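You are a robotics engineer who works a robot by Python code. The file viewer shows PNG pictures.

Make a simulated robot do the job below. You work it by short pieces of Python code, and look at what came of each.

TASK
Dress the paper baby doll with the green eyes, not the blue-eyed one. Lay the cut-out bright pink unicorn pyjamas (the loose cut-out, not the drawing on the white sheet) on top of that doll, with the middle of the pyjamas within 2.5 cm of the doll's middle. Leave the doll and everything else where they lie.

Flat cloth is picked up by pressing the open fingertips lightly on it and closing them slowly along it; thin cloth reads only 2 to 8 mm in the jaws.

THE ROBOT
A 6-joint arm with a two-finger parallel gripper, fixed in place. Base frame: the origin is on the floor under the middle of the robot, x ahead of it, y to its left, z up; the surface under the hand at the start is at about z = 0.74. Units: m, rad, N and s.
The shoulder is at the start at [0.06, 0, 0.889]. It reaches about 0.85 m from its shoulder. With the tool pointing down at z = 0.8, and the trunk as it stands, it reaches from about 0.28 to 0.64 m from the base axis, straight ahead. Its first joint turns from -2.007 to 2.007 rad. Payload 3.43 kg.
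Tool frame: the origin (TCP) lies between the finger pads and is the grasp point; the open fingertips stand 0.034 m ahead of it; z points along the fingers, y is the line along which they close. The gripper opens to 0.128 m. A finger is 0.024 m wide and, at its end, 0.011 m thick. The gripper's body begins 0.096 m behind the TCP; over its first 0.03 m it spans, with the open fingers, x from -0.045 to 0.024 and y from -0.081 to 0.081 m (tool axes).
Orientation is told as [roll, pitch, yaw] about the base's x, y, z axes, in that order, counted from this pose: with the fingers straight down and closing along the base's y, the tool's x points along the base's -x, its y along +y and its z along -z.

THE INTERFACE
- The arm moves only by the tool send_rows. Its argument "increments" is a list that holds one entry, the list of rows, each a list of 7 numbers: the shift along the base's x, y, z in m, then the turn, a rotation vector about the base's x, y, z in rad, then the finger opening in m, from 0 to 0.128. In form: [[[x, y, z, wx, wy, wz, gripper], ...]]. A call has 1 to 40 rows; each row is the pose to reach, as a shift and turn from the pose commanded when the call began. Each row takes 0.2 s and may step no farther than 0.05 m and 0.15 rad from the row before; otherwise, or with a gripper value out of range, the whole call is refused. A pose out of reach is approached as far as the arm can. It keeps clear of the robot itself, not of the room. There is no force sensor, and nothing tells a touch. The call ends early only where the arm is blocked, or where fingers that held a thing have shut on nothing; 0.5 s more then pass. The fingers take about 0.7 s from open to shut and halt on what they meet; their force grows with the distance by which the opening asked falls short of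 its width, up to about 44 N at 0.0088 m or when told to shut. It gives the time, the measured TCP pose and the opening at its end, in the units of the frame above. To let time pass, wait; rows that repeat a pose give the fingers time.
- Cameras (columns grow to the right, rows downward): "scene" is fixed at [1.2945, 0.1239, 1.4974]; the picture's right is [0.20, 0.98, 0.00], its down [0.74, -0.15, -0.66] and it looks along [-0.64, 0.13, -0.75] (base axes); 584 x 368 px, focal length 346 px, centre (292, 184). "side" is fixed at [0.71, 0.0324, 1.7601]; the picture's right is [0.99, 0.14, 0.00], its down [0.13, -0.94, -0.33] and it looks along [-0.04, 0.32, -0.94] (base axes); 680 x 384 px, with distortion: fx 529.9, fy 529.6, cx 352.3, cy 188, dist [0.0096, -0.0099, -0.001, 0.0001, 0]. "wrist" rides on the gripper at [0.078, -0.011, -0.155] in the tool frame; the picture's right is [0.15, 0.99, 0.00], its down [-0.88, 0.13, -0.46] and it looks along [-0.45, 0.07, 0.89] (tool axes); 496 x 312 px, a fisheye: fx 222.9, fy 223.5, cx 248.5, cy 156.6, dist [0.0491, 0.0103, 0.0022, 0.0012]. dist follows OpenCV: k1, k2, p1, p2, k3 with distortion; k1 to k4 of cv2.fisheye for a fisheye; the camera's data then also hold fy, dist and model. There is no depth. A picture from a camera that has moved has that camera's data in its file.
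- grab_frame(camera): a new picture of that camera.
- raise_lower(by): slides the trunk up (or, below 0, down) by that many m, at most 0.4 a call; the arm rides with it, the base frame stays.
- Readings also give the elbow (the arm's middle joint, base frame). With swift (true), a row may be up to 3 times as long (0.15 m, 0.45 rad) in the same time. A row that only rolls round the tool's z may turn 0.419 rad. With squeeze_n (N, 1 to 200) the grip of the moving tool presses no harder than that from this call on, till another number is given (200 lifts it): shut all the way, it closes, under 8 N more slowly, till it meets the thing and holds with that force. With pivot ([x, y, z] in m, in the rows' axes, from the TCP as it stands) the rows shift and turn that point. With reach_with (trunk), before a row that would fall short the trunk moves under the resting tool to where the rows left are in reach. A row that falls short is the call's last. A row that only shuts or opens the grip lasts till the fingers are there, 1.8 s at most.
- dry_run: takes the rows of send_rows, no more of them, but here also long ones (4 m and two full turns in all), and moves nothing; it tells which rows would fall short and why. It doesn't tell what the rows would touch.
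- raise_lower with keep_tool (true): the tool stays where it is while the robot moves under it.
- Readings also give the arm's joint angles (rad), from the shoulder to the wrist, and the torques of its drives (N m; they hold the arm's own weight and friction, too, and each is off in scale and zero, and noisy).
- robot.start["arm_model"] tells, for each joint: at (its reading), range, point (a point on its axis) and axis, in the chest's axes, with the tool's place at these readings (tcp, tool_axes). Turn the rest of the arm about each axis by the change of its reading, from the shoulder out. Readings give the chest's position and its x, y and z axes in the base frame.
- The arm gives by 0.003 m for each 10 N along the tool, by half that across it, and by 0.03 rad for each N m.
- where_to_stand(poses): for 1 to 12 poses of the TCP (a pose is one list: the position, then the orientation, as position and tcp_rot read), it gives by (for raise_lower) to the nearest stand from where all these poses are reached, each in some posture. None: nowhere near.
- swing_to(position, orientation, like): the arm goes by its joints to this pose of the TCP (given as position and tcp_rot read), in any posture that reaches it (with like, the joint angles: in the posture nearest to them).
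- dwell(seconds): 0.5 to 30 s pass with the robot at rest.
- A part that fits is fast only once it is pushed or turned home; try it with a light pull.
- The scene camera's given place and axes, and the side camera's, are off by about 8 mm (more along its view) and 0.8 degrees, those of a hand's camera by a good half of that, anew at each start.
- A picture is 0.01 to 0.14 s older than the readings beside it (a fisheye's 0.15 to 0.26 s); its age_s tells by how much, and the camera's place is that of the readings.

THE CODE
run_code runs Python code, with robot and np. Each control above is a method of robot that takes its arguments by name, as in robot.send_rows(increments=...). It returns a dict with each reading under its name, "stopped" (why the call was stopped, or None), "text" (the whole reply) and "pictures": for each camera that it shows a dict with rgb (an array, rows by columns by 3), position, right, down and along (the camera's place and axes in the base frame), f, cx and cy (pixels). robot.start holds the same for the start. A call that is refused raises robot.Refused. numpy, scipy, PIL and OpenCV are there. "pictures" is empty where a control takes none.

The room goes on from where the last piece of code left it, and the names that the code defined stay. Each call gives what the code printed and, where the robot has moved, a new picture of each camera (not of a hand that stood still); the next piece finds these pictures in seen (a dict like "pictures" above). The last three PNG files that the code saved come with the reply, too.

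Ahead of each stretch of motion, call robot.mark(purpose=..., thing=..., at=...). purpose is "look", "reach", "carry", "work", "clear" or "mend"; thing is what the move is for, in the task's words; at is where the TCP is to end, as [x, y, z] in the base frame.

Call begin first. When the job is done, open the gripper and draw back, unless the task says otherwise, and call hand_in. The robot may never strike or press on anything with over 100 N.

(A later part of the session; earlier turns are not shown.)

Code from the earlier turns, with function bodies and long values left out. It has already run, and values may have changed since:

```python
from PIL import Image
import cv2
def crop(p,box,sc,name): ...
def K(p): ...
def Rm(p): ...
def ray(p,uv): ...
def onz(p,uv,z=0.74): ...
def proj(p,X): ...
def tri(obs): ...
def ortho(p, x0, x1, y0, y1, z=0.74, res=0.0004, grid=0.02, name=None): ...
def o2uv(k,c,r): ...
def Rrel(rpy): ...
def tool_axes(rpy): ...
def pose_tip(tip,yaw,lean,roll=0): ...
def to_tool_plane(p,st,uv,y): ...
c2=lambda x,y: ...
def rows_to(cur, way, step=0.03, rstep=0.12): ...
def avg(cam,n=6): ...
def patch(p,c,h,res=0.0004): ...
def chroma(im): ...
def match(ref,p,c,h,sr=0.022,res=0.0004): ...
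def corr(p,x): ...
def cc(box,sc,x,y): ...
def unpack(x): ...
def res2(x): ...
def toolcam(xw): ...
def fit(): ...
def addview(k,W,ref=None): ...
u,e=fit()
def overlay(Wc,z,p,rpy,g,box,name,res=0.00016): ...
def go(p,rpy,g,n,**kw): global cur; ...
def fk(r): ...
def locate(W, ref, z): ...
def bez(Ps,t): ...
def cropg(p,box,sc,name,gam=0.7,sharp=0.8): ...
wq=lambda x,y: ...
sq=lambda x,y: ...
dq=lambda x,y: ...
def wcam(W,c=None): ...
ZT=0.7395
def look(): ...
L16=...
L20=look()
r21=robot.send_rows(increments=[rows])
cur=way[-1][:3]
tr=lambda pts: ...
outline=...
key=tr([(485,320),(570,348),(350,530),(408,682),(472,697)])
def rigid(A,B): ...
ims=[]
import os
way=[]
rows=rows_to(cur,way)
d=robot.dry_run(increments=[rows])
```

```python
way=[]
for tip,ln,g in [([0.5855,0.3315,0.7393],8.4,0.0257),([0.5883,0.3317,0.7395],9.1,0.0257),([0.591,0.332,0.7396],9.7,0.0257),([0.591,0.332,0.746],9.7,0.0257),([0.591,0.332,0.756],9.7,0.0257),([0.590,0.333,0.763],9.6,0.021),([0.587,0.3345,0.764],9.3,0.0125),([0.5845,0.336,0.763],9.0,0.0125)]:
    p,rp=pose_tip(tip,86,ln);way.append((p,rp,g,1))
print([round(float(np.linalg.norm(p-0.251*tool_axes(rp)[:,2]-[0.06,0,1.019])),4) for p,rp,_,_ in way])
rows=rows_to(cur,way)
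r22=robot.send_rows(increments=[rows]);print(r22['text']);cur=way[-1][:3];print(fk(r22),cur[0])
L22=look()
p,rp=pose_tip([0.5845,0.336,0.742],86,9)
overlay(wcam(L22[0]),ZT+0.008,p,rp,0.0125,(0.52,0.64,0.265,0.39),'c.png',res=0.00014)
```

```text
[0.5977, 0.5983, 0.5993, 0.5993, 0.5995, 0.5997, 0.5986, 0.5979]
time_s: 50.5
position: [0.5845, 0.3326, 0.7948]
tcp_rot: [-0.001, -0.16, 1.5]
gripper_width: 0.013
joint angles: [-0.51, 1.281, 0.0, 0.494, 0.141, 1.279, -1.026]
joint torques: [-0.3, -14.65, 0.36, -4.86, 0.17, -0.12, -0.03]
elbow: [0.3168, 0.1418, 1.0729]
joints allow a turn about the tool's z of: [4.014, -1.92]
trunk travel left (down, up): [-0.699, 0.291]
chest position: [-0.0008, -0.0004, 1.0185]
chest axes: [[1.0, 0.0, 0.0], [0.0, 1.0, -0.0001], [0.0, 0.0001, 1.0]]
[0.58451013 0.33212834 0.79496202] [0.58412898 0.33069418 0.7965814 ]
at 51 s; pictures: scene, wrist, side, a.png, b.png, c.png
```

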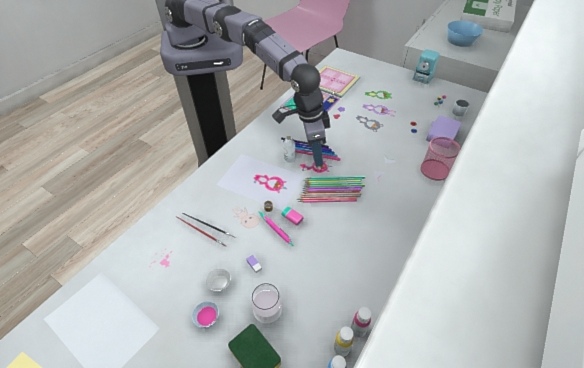

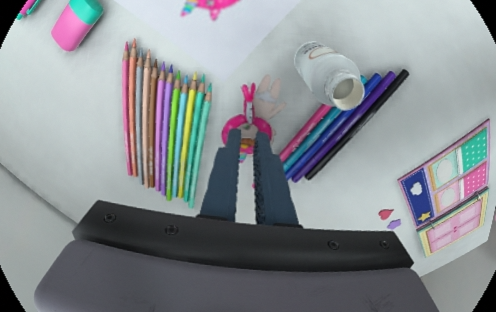

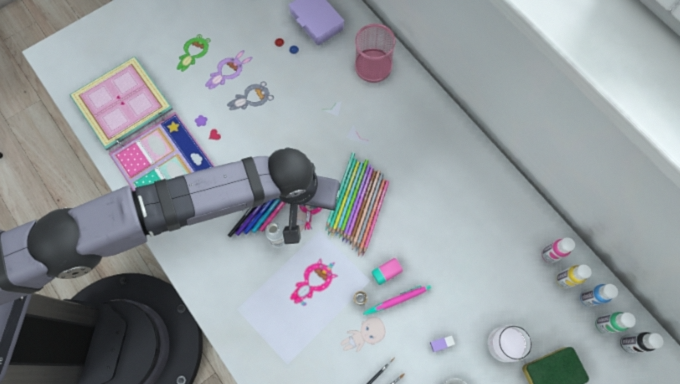

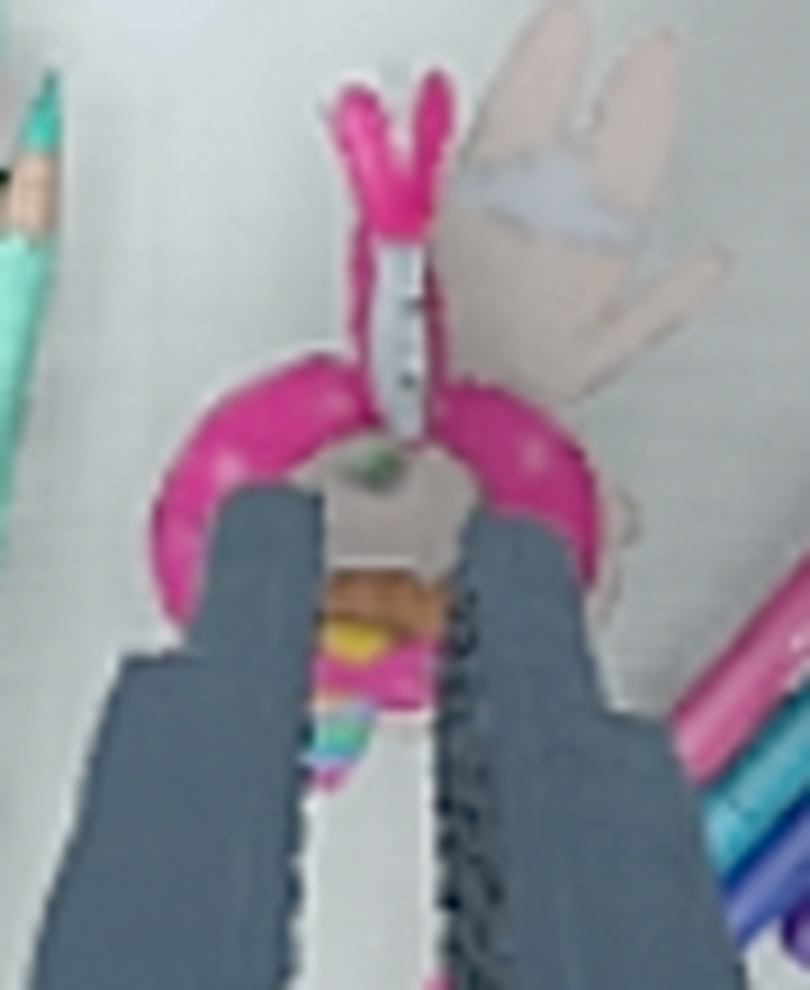

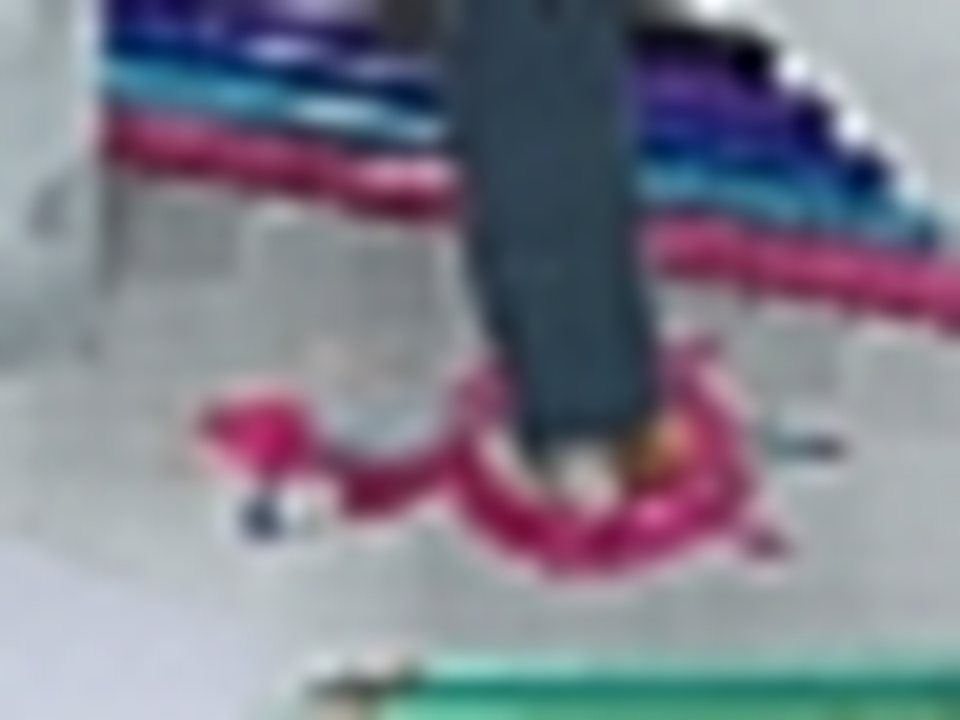

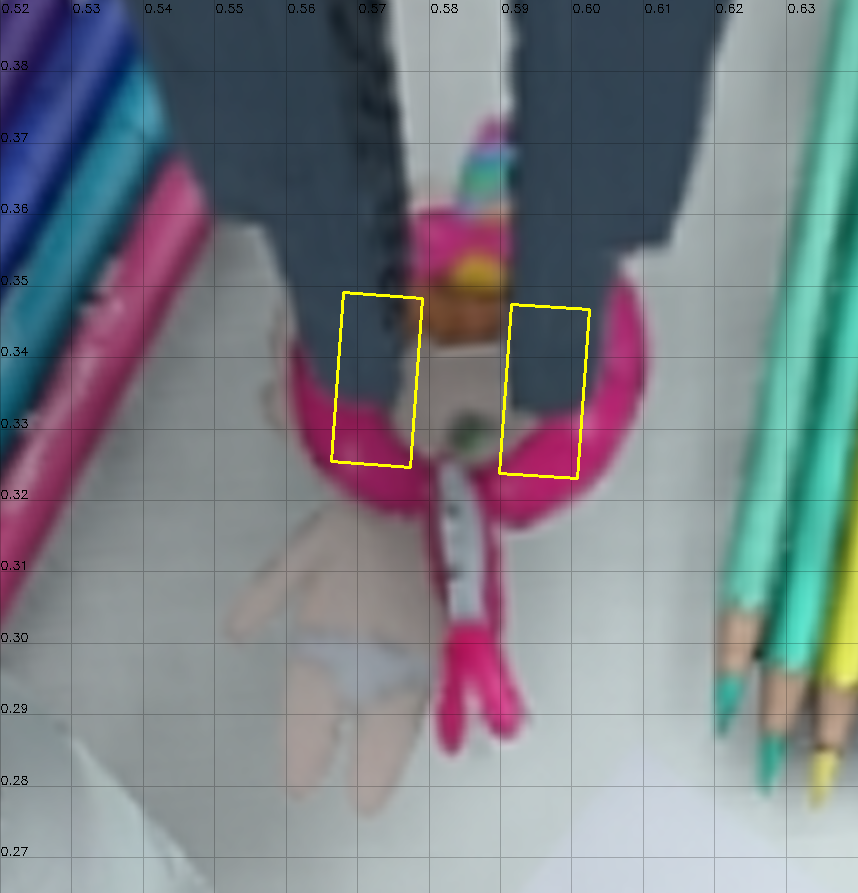

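```python
way=[]
for z,g in [(0.758,0.0125),(0.753,0.0125),(0.748,0.0125),(0.744,0.0125),(0.740,0.0125),(0.737,0.0125),(0.737,0.0158),(0.737,0.0191),(0.737,0.0224)]:
    p,rp=pose_tip([0.5838,0.3362,z],87,9.2,roll=0.3);way.append((p,rp,g,1))
print([round(float(np.linalg.norm(p-0.251*tool_axes(rp)[:,2]-[0.06,0,1.019])),4) for p,rp,_,_ in way])
rows=rows_to(cur,way)
r23=robot.send_rows(increments=[rows]);print(r23['text']);cur=way[-1][:3];print(fk(r23),cur[0])
L23=look()
```

```text
[0.5986, 0.5984, 0.5983, 0.5983, 0.5982, 0.5982, 0.5982, 0.5982, 0.5982]
time_s: 52.6
position: [0.5866, 0.3304, 0.7756]
tcp_rot: [0.0, -0.167, 1.516]
gripper_width: 0.0223
joint angles: [-0.504, 1.319, 0.0, 0.485, 0.148, 1.251, -1.052]
joint torques: [-0.81, -9.3, 0.1, -2.05, -0.03, 0.29, 0.03]
elbow: [0.3168, 0.1439, 1.0592]
joints allow a turn about the tool's z of: [4.014, -1.92]
trunk travel left (down, up): [-0.699, 0.291]
chest position: [-0.0016, -0.0009, 1.0193]
chest axes: [[1.0, 0.0, 0.0011], [0.0, 1.0, 0.0007], [-0.0011, -0.0007, 1.0]]
[0.58564714 0.32998882 0.77591178] [0.58369329 0.33076225 0.77056217]
at 53 s; pictures: scene, wrist, side, a.png, b.png, c.png
```

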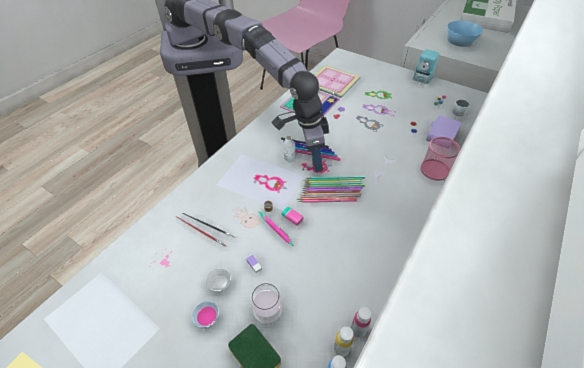

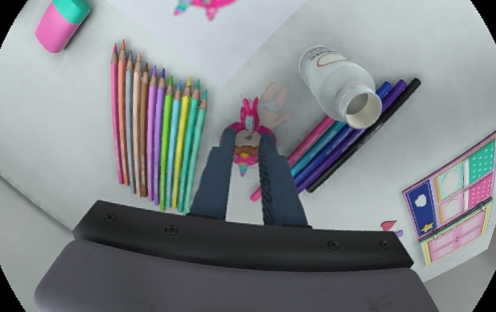

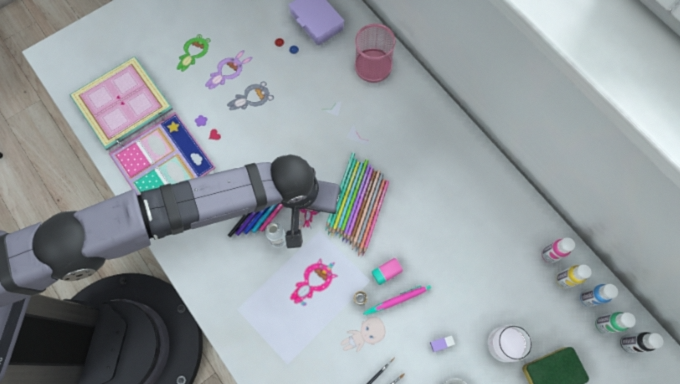

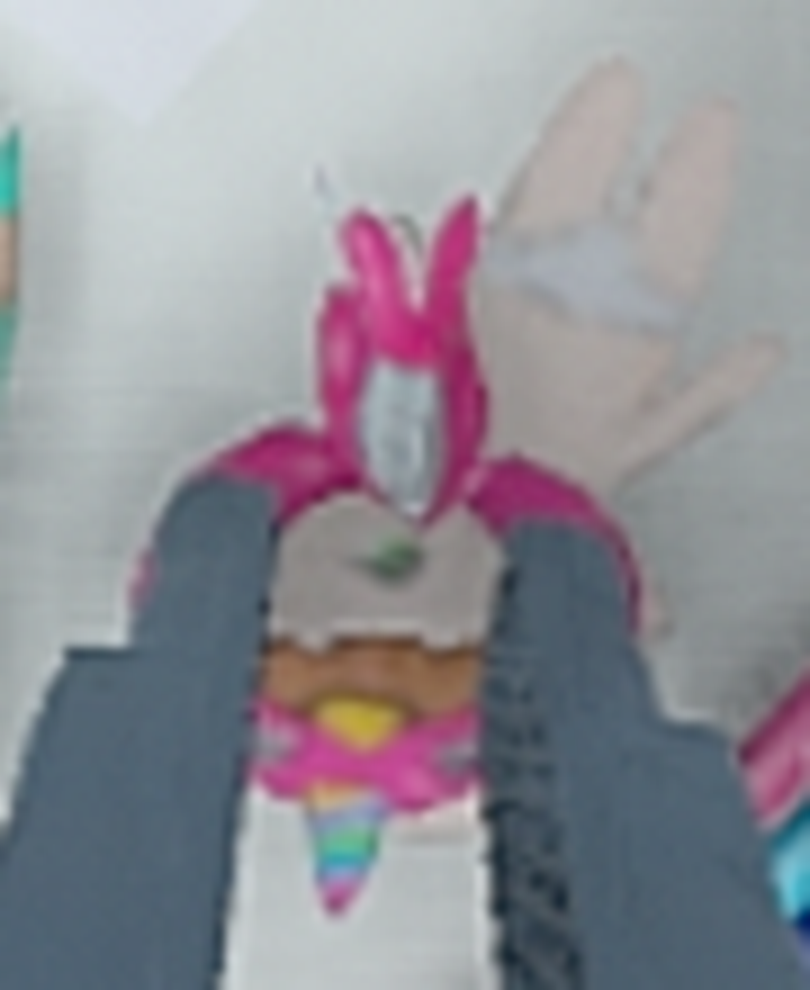

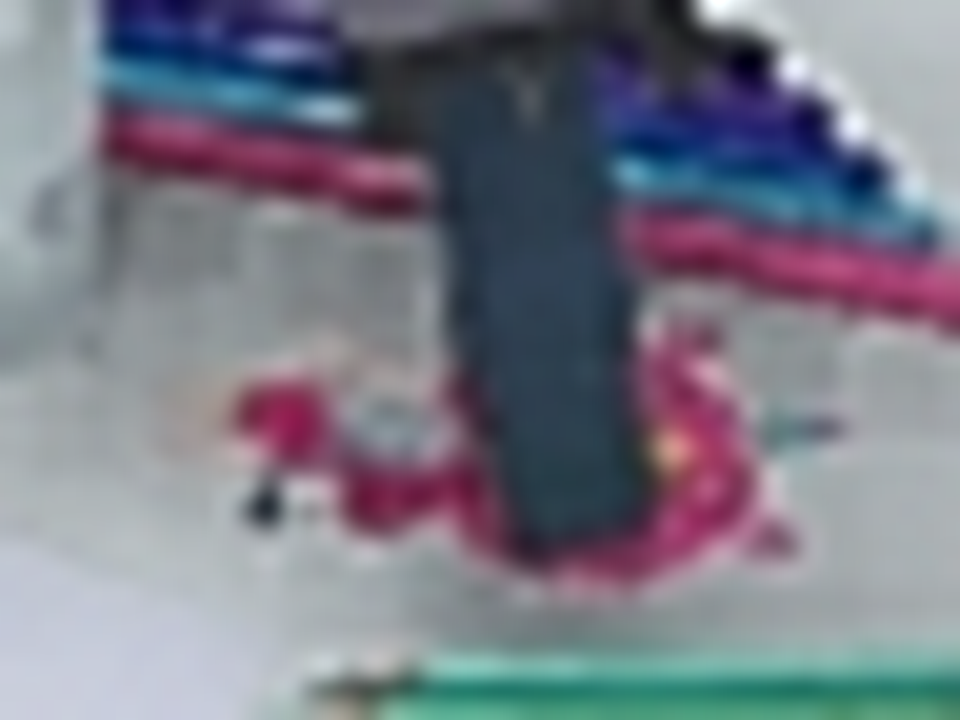

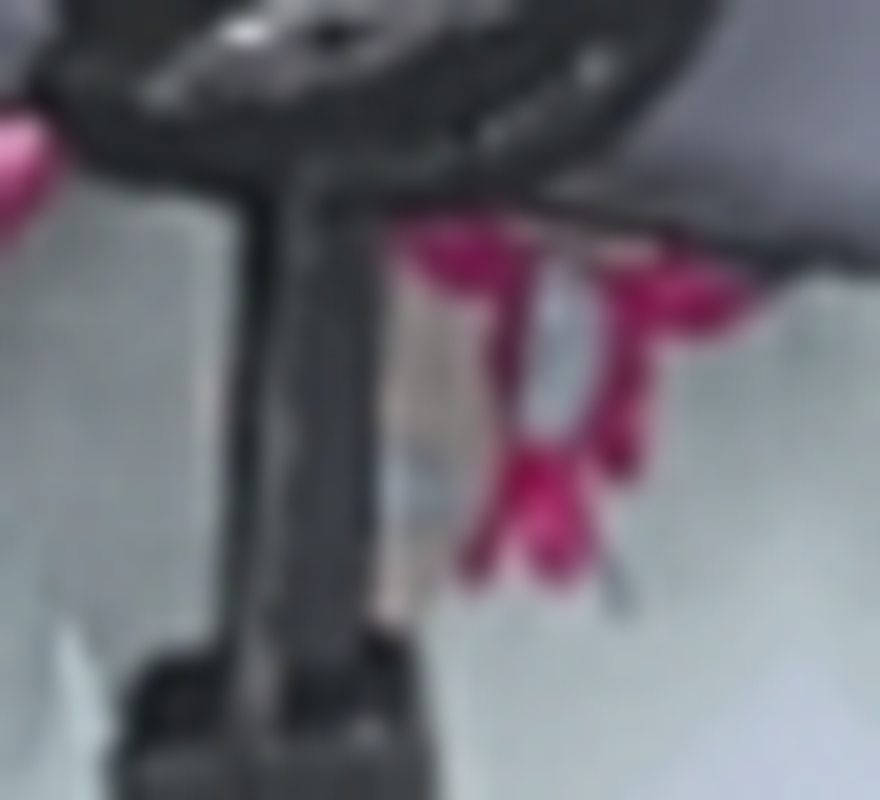

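```python
way=[]
for z,g in [(0.7355,0.0224),(0.735,0.0257),(0.735,0.029)]:
    p,rp=pose_tip([0.5838,0.3362,z],87,9.2,roll=0.3);way.append((p,rp,g,1))
rows=rows_to(cur,way)
r24=robot.send_rows(increments=[rows]);print(r24['text']);cur=way[-1][:3];print(fk(r24),cur[0])
L24=look()
```

```text
time_s: 53.8
position: [0.5864, 0.3302, 0.7755]
tcp_rot: [-0.001, -0.168, 1.524]
gripper_width: 0.0283
joint angles: [-0.504, 1.311, 0.0, 0.503, 0.152, 1.241, -1.061]
joint torques: [-0.63, -7.83, 0.04, -1.35, -0.1, 0.29, -0.02]
elbow: [0.3176, 0.1419, 1.0629]
joints allow a turn about the tool's z of: [4.014, -1.92]
trunk travel left (down, up): [-0.699, 0.291]
chest position: [-0.0016, -0.001, 1.0192]
chest axes: [[1.0, 0.0, 0.0011], [0.0, 1.0, 0.0007], [-0.0011, -0.0007, 1.0]]
[0.58468291 0.33029463 0.77527799] [0.58369329 0.33076225 0.76856217]
at 54 s; pictures: scene, wrist, side, a.png, b.png, c.png
```

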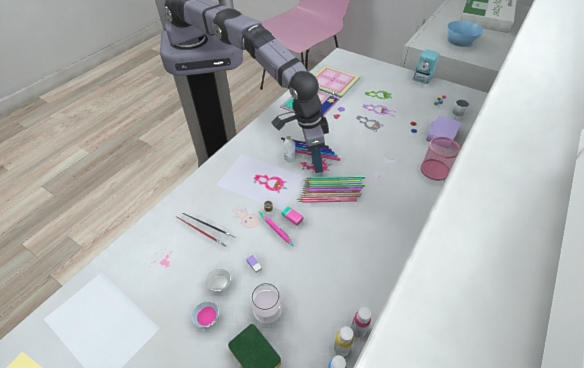

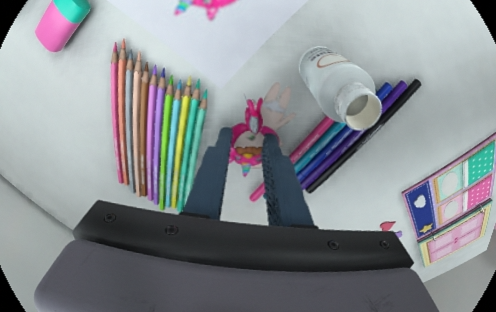

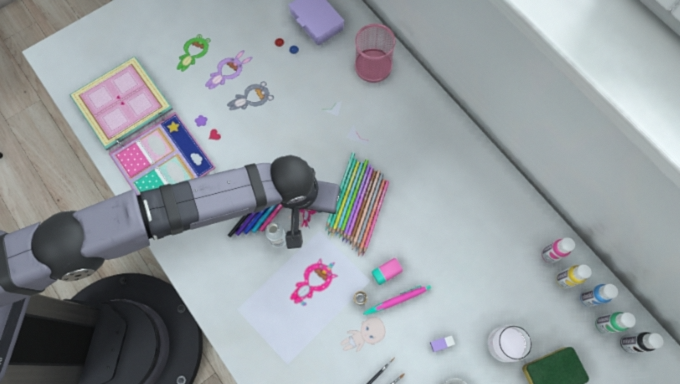

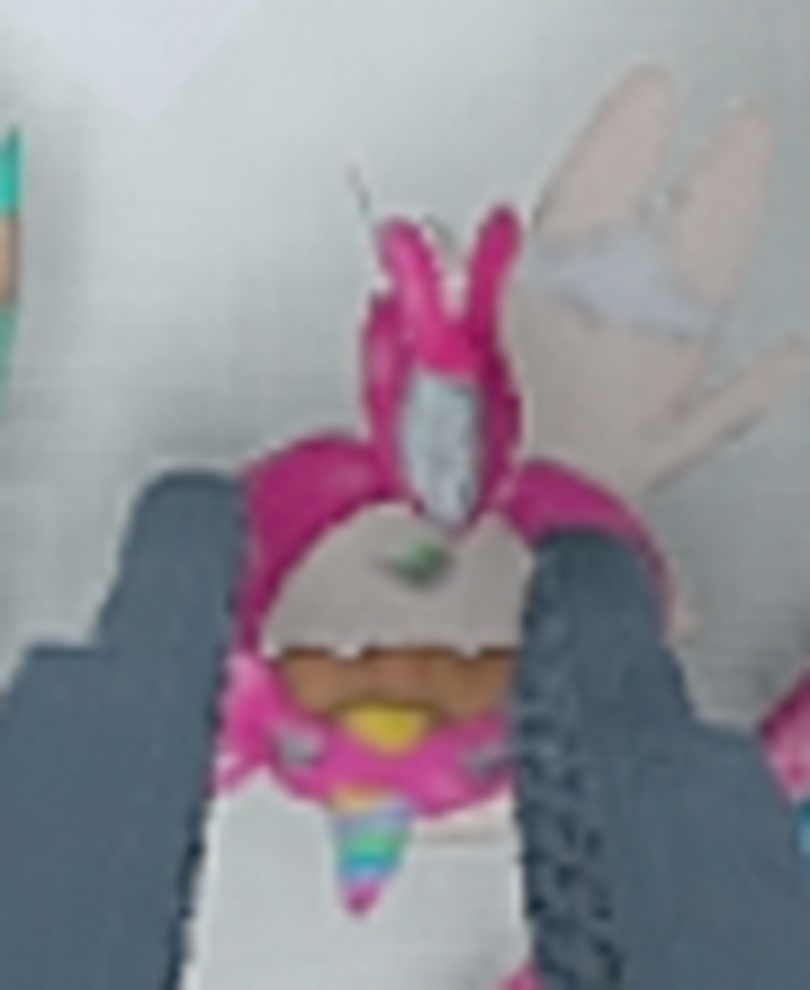

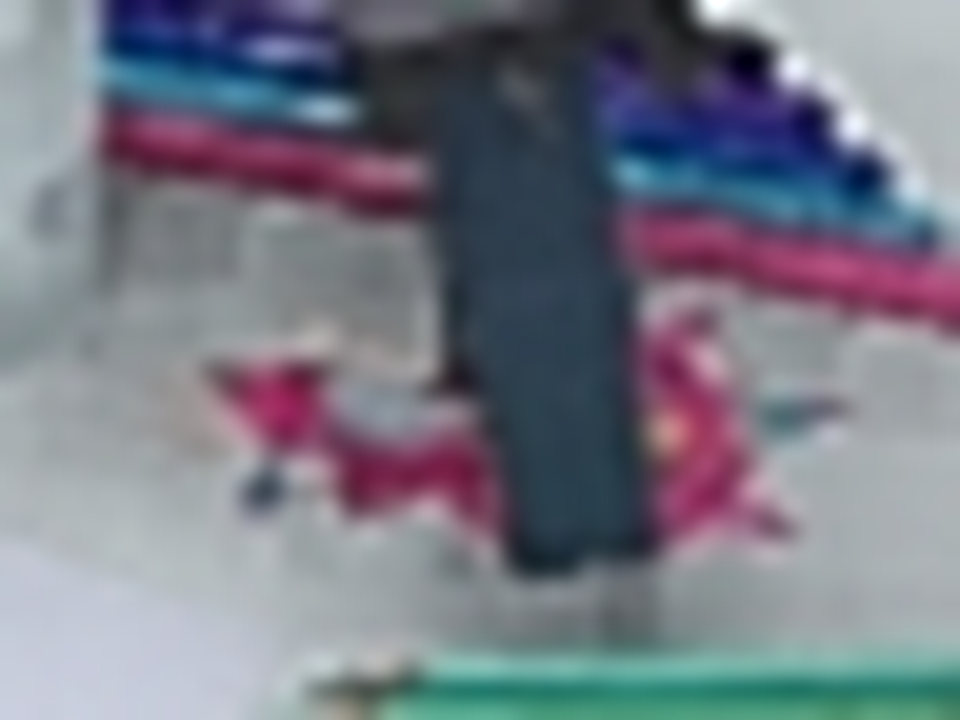

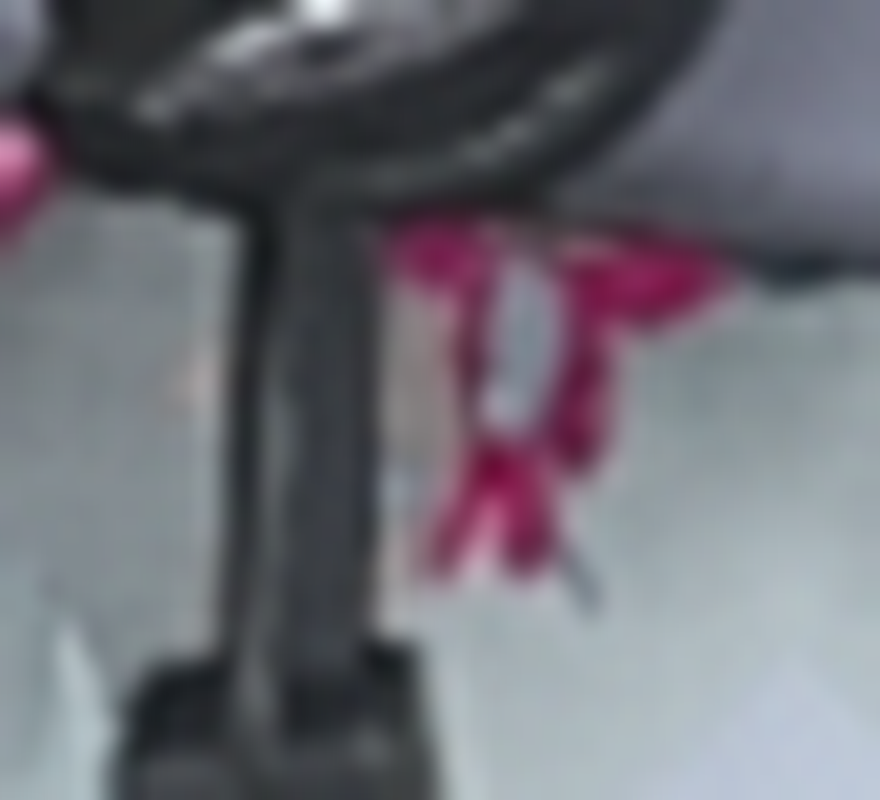

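```python
robot.mark(purpose='mend',thing='cut-out bright pink unicorn pyjamas',at=[float(v) for v in pose_tip([0.582,0.307,0.749],90,7.5)[0]])
way=[]
for tip,yw,ln in [([0.584,0.3362,0.742],87,9.2),([0.584,0.336,0.752],87,9.2),([0.584,0.335,0.762],87,9.0),([0.583,0.327,0.766],88,8.5),([0.5823,0.314,0.766],89.3,7.8),([0.582,0.307,0.763],90,7.5)]:
    p,rp=pose_tip(tip,yw,ln);way.append((p,rp,0.029,1))
rows=rows_to(cur,way)
r25=robot.send_rows(increments=[rows]);print(r25['text']);cur=way[-1][:3];print(fk(r25),cur[0])
L25=look()
p,rp=pose_tip([0.582,0.307,0.749],90,7.5)
overlay(wcam(L25[0]),ZT+0.012,p,rp,0.029,(0.52,0.64,0.265,0.39),'c.png',res=0.00014)
```

```text
time_s: 55.4
position: [0.5828, 0.3024, 0.7953]
tcp_rot: [-0.001, -0.135, 1.57]
gripper_width: 0.0286
joint angles: [-0.476, 1.175, 0.0, 0.702, 0.129, 1.206, -1.136]
joint torques: [-0.92, -13.97, 0.2, -5.13, 0.16, 0.07, 0.07]
elbow: [0.3155, 0.1282, 1.102]
joints allow a turn about the tool's z of: [4.014, -1.745]
trunk travel left (down, up): [-0.699, 0.291]
chest position: [-0.0, -0.0004, 1.0198]
chest axes: [[1.0, 0.0, -0.0001], [0.0, 1.0, -0.0001], [0.0001, 0.0001, 1.0]]
[0.58144566 0.30234317 0.7953539 ] [0.582      0.30256211 0.79670913]
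at 55 s; pictures: scene, wrist, side, a.png, b.png, c.png
```

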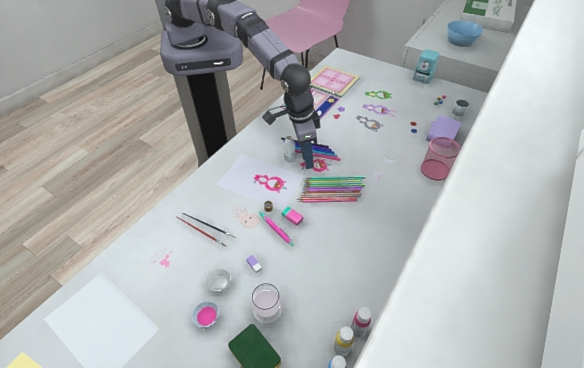

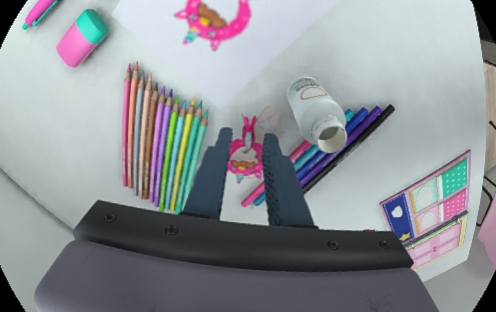

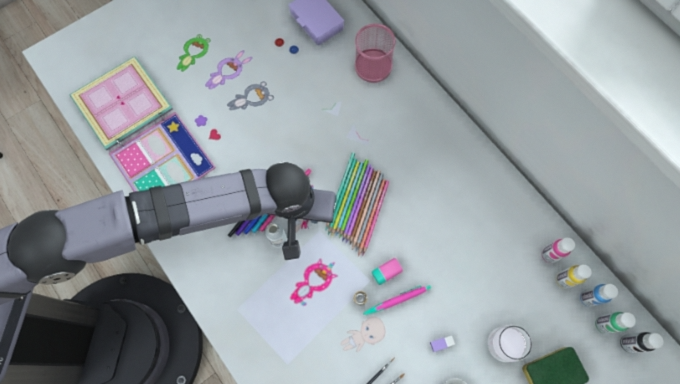

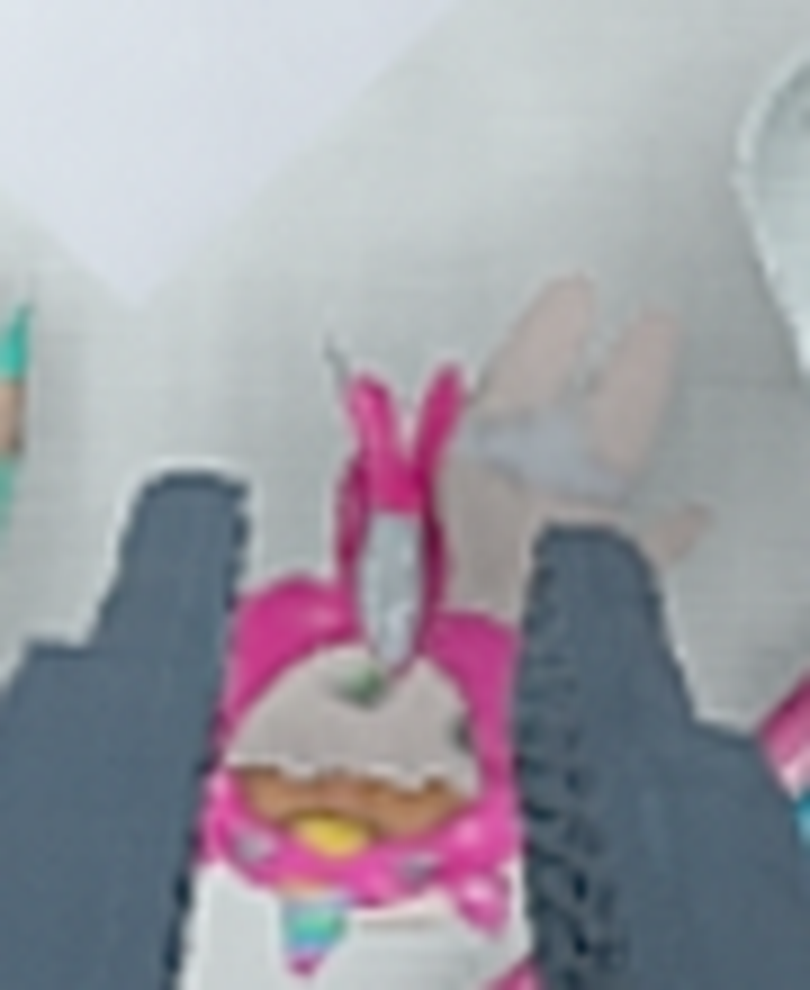

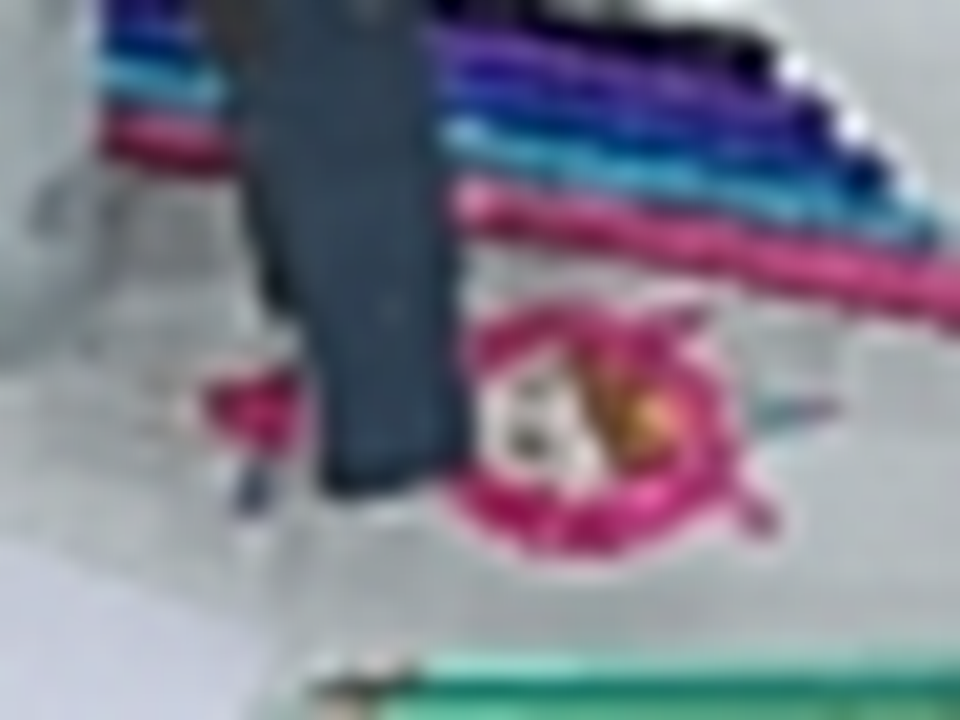

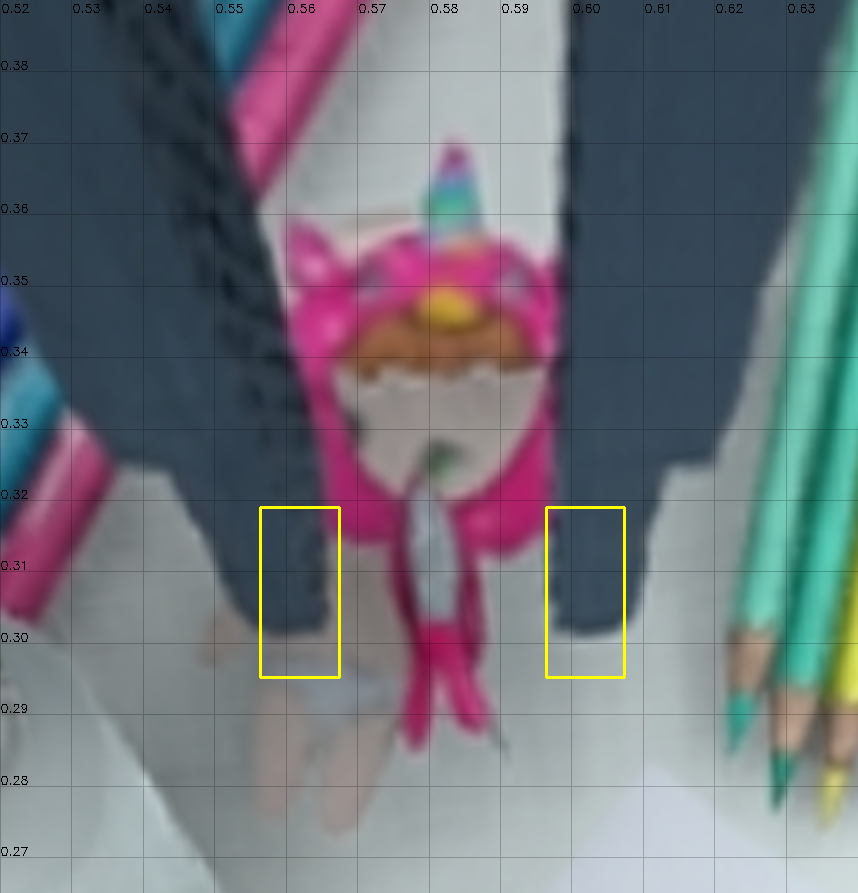

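```python
cropg(L25[2],(280,202,324,242),20,'c.png',1)
Q=wcam(L25[0]);Sx=corr(L25[1],u[1]);Dx=corr(L25[2],u[2])
wq=lambda x,y:(Q,cc((205,75),9,x,y));sq=lambda x,y:(Sx,cc((290,144),20,x,y))
print('eye',tri([wq(362,687),sq(533,433)]))
print('horn',tri([wq(300,972),sq(838,408)]))
print('tail',tri([wq(332,348),sq(245,503)]))
print('leg R',tri([wq(452,368),sq(205,390)]))
print('bow',tri([wq(330,835),sq(655,410)]))
B=np.array([onz(Q,cc((205,75),9,*k),ZT+0.001)[0][:2] for k in [(362,687),(707,510),(668,305),(580,275)]])
R,t,th=rigid(key[1:],B);print(np.degrees(th),(outline@R.T+t).mean(0)-outline.mean(0))
dneck=R@np.array([0.579,0.3205])+t;print('doll neck',dneck,'eye',B[0])
for h in(0.010,0.015,0.02,0.025): print(h,np.round(onz(Q,[cc((205,75),9,390,668),cc((205,75),9,398,513),cc((205,75),9,405,480)],ZT+h),4).tolist())
print('sleeve L',np.round(onz(Q,cc((205,75),9,345,490),ZT+0.003),4),'ring corners',np.round(onz(Q,[cc((205,75),9,305,575),cc((205,75),9,465,613)],ZT+0.002),4))
```

```text
eye (array([0.58114574, 0.33608738, 0.73442412]), [array([-0.1, -0.4]), array([ 0.1, -0.1])])
horn (array([0.5835558 , 0.38414982, 0.7328476 ]), [array([-0.2, -0.7]), array([ 0.2, -0.2])])
tail (array([0.59062431, 0.28927768, 0.7390996 ]), [array([-0.1, -1. ]), array([ 0.3, -0.2])])
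leg R (array([0.57807331, 0.28511663, 0.75118753]), [array([-0. , -0.3]), array([ 0.1, -0. ])])
bow (array([0.58281447, 0.35532303, 0.73820546]), [array([-0.3, -1.2]), array([ 0.3, -0.3])])
0.24041041234400395 [-0.01007031 -0.00178724]
doll neck [0.56892489 0.3187079 ] eye [0.58133369 0.33259737]
0.01 [[0.579, 0.3237, 0.7495], [0.581, 0.3039, 0.7495], [0.5808, 0.2998, 0.7495]]
0.015 [[0.5794, 0.3205, 0.7545], [0.5813, 0.3013, 0.7545], [0.5811, 0.2973, 0.7545]]
0.02 [[0.5797, 0.3174, 0.7595], [0.5816, 0.2986, 0.7595], [0.5814, 0.2947, 0.7595]]
0.025 [[0.5801, 0.3142, 0.7645], [0.5819, 0.2959, 0.7645], [0.5817, 0.2922, 0.7645]]
sleeve L [[0.5868 0.3057 0.7425]] ring corners [[0.5899 0.3178 0.7415]
 [0.5709 0.32   0.7415]]
at 55 s; pictures: c.png
```

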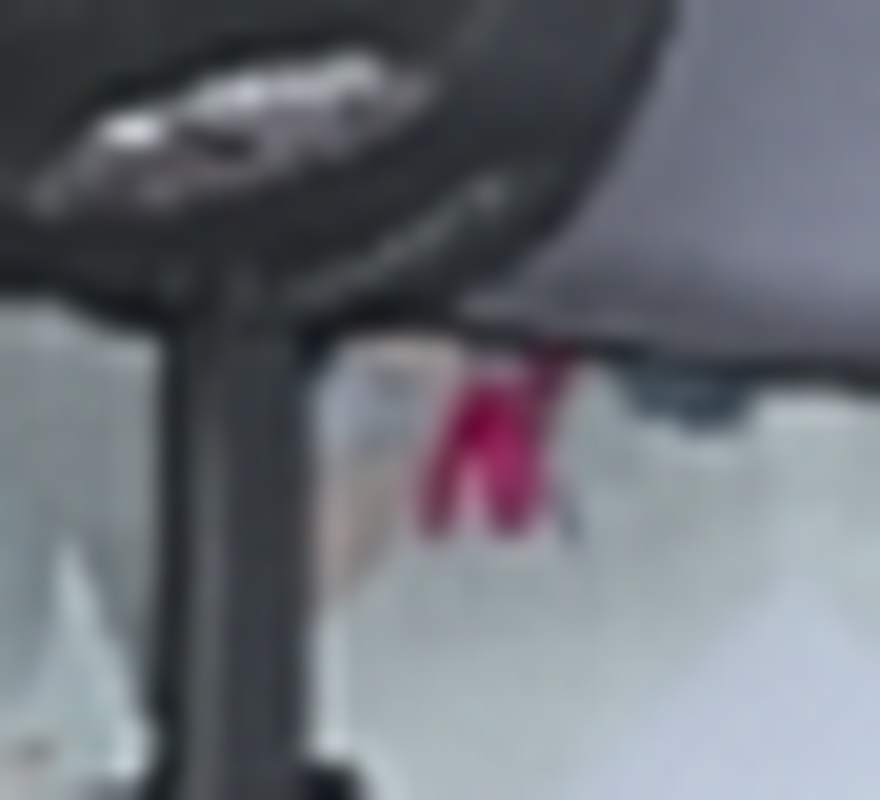

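```python
robot.mark(purpose='mend',thing='cut-out bright pink unicorn pyjamas',at=[float(v) for v in pose_tip([0.567,0.3025,0.747],73,4)[0]])
way=[]
for tip,yw,ln,g in [([0.5815,0.3055,0.757],90,6,0.025),([0.581,0.3043,0.751],90,4.6,0.021),([0.5808,0.304,0.7465],90,4,0.0175),([0.5808,0.304,0.746],90,4,0.0125),([0.5808,0.304,0.746],90,4,0.0072)]:
    p,rp=pose_tip(tip,yw,ln);way.append((p,rp,g,1))
r26=robot.send_rows(increments=[rows_to(cur,way)]);print(r26['text']);cur=way[-1][:3];print(fk(r26),cur[0])
L26=look();os.replace('a.png','d.png')
if r26['stopped'] is None:
    way=[]
    for tip,yw in [([0.5808,0.304,0.750],90),([0.580,0.304,0.754],89),([0.5765,0.3037,0.755],85),([0.572,0.3032,0.755],79.5),([0.568,0.3027,0.754],74.5),([0.567,0.3025,0.7505],73),([0.567,0.3025,0.747],73)]:
        p,rp=pose_tip(tip,yw,4);way.append((p,rp,0.0072,1))
    r27=robot.send_rows(increments=[rows_to(cur,way)]);print(r27['text']);cur=way[-1][:3];print(fk(r27),cur[0])
    L27=look();cropg(L26[0],(205,75,295,185),9,'c.png');os.remove('d.png')
```

```text
time_s: 57.1
position: [0.5809, 0.3015, 0.78]
tcp_rot: [-0.001, -0.071, 1.568]
gripper_width: 0.007
joint angles: [-0.499, 1.241, 0.0, 0.62, 0.065, 1.246, -1.089]
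joint torques: [-0.24, -13.8, -0.09, -4.25, 0.16, -0.06, 0.02]
elbow: [0.3143, 0.14, 1.0821]
joints allow a turn about the tool's z of: [4.014, -1.92]
trunk travel left (down, up): [-0.699, 0.291]
chest position: [-0.0002, -0.0006, 1.0199]
chest axes: [[1.0, 0.0, 0.0001], [0.0, 1.0, 0.0001], [-0.0001, -0.0001, 1.0]]
[0.58050981 0.3007684  0.77945725] [0.5808     0.30162828 0.77991718]
time_s: 58.8
position: [0.5658, 0.2993, 0.7795]
tcp_rot: [-0.003, -0.074, 1.277]
gripper_width: 0.007
joint angles: [-0.513, 1.119, 0.0, 0.857, 0.054, 1.112, -0.787]
joint torques: [-0.19, -13.93, 0.27, -4.74, 0.2, -0.04, -0.05]
elbow: [0.306, 0.141, 1.1164]
joints allow a turn about the tool's z of: [3.665, -2.094]
trunk travel left (down, up): [-0.699, 0.291]
chest position: [-0.0001, -0.0005, 1.0198]
chest axes: [[1.0, 0.0, 0.0], [0.0, 1.0, 0.0], [0.0, 0.0, 1.0]]
[0.56646571 0.298777   0.78039272] [0.56630658 0.30023191 0.78091718]
at 59 s; pictures: scene, wrist, side, a.png, b.png, c.png
```

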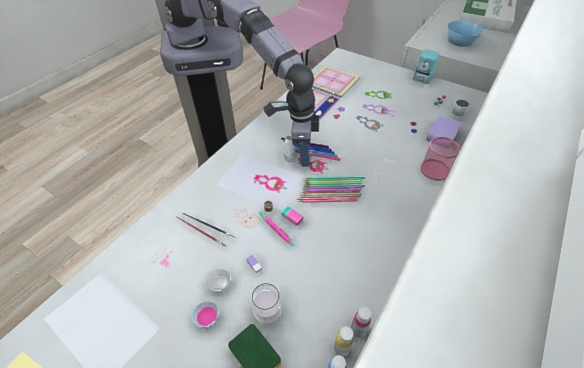

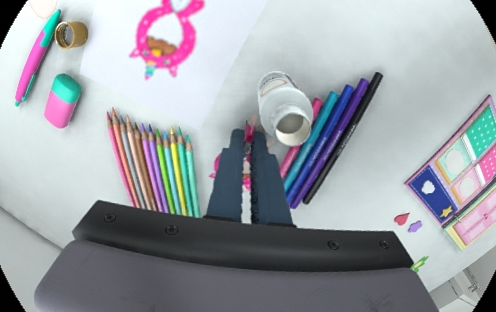

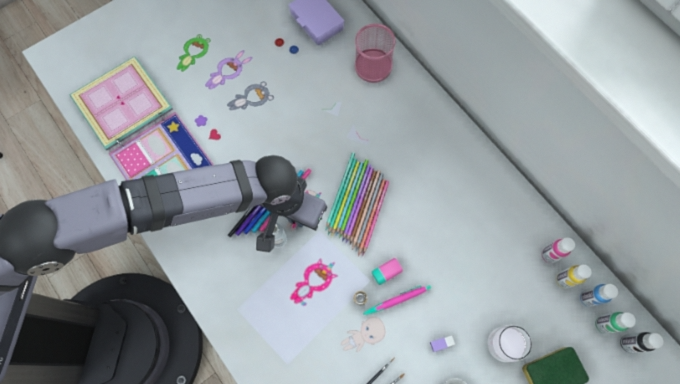

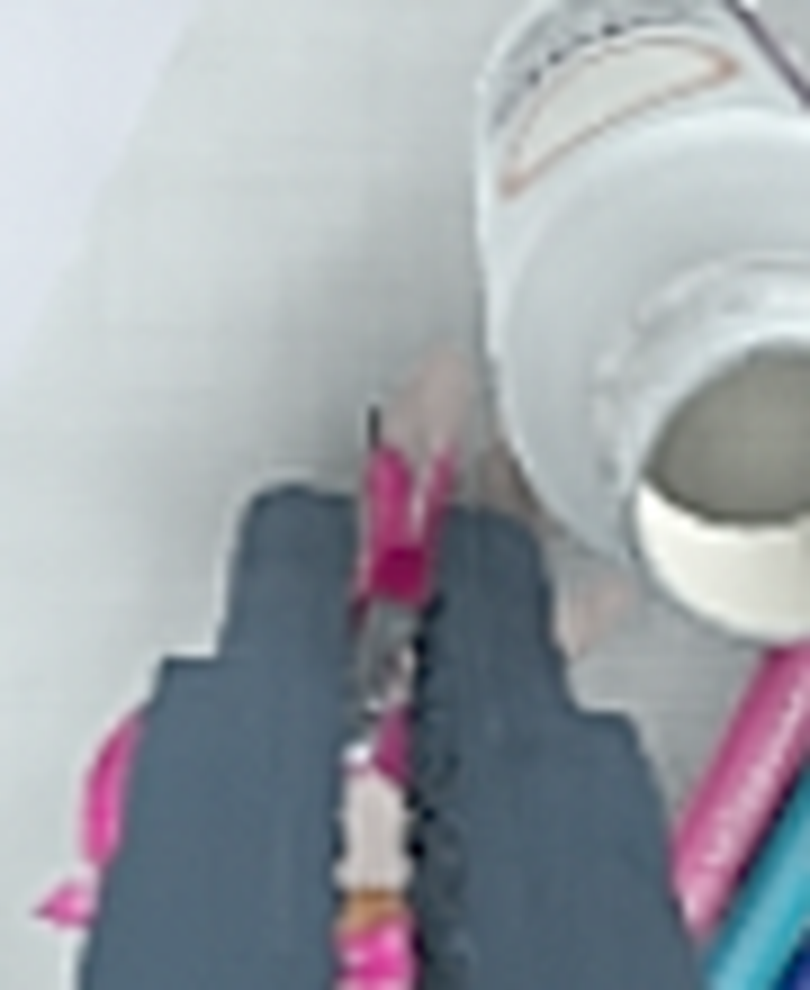

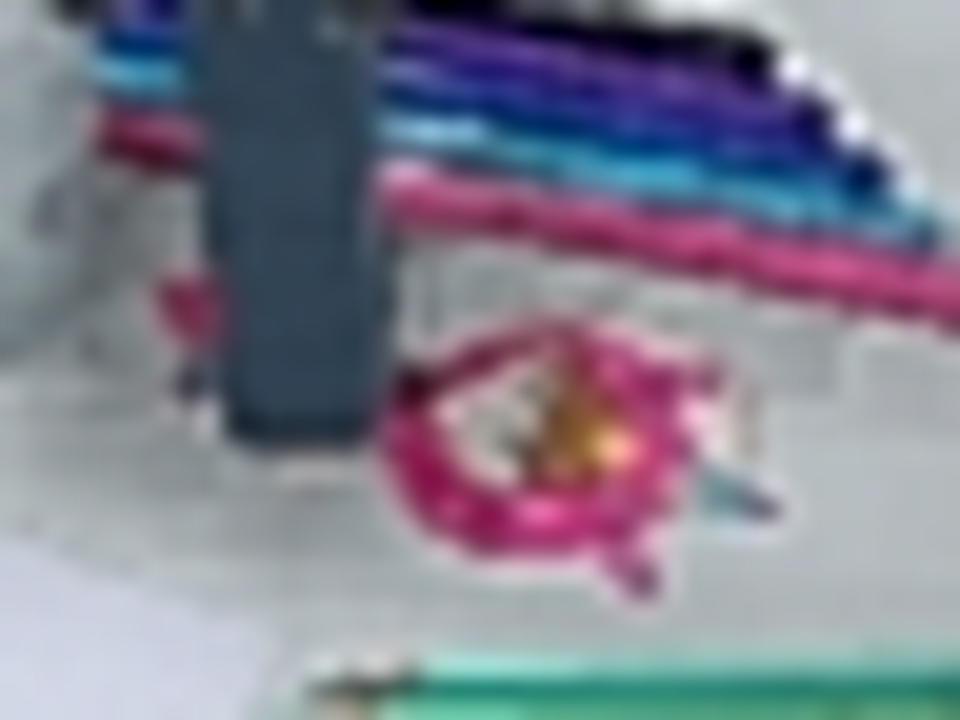

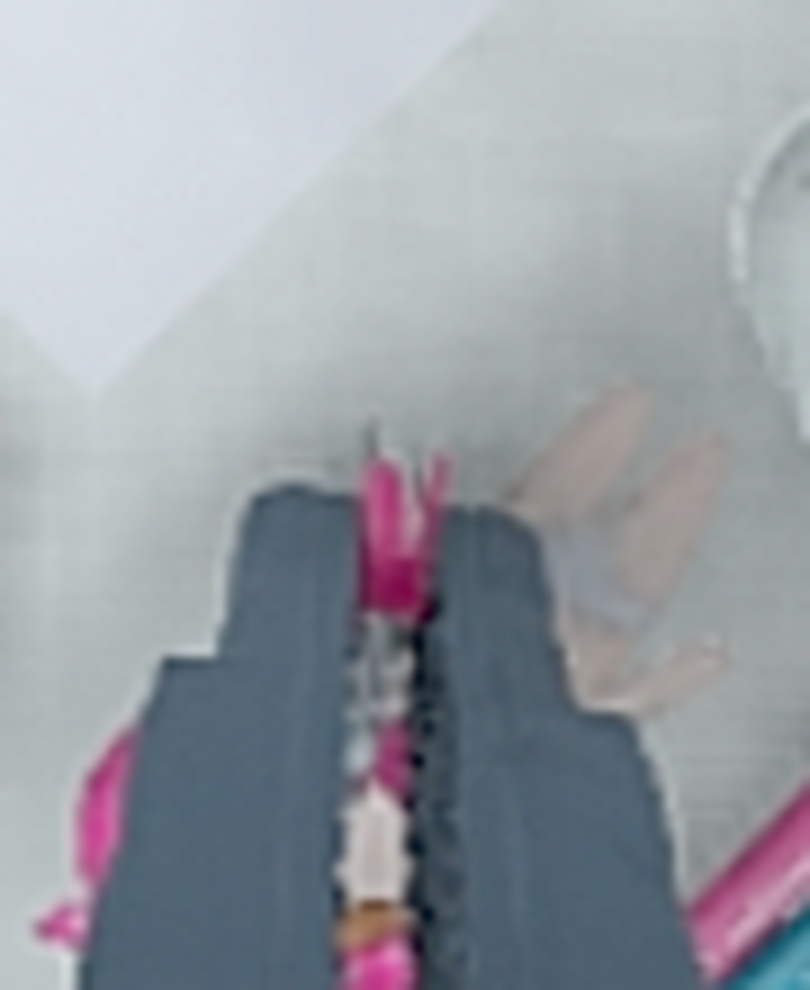

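```python
Q=wcam(L27[0]);Sx=corr(L27[1],u[1])
print('horn',onz(Sx,cc((290,144),20,775,508),0.734),'ear L',onz(Sx,cc((290,144),20,650,595),0.736),'ear R',onz(Sx,cc((290,144),20,722,372),0.736),'eye',onz(Sx,cc((290,144),20,525,438),0.734))
print('wrist ear',onz(Q,cc((205,75),9,38,910),ZT+0.002),'foot',onz(Q,cc((205,75),9,450,345),ZT+0.001),'hand',onz(Q,cc((205,75),9,628,585),ZT+0.001),'before',B)
cropg(L27[2],(280,185,330,235),18,'c.png',1)
O=outline@R.T+t+[0,0.003]
box=(0.52,0.64,0.265,0.395);res=0.00014
im=ortho(Sx,*box,z=0.735,res=res,grid=0.01)[1];cv2.polylines(im,[np.int32(np.c_[(O[:,0]-box[0])/res,(box[3]-O[:,1])/res])],False,(0,255,0),2);Image.fromarray(im).save('a.png')
```

```text
horn [[0.60397355 0.36783064 0.734     ]] ear L [[0.61925365 0.34412698 0.736     ]] ear R [[0.57624623 0.36690435 0.736     ]] eye [[0.58186643 0.33436923 0.734     ]]
wrist ear [[0.61409753 0.33964877 0.7415    ]] foot [[0.55637181 0.27839394 0.7405    ]] hand [[0.54132854 0.30785487 0.7405    ]] before [[0.58133369 0.33259737]
 [0.54583773 0.30276213]
 [0.55544246 0.27903255]
 [0.56543471 0.27720282]]
at 59 s; pictures: c.png, a.png
```

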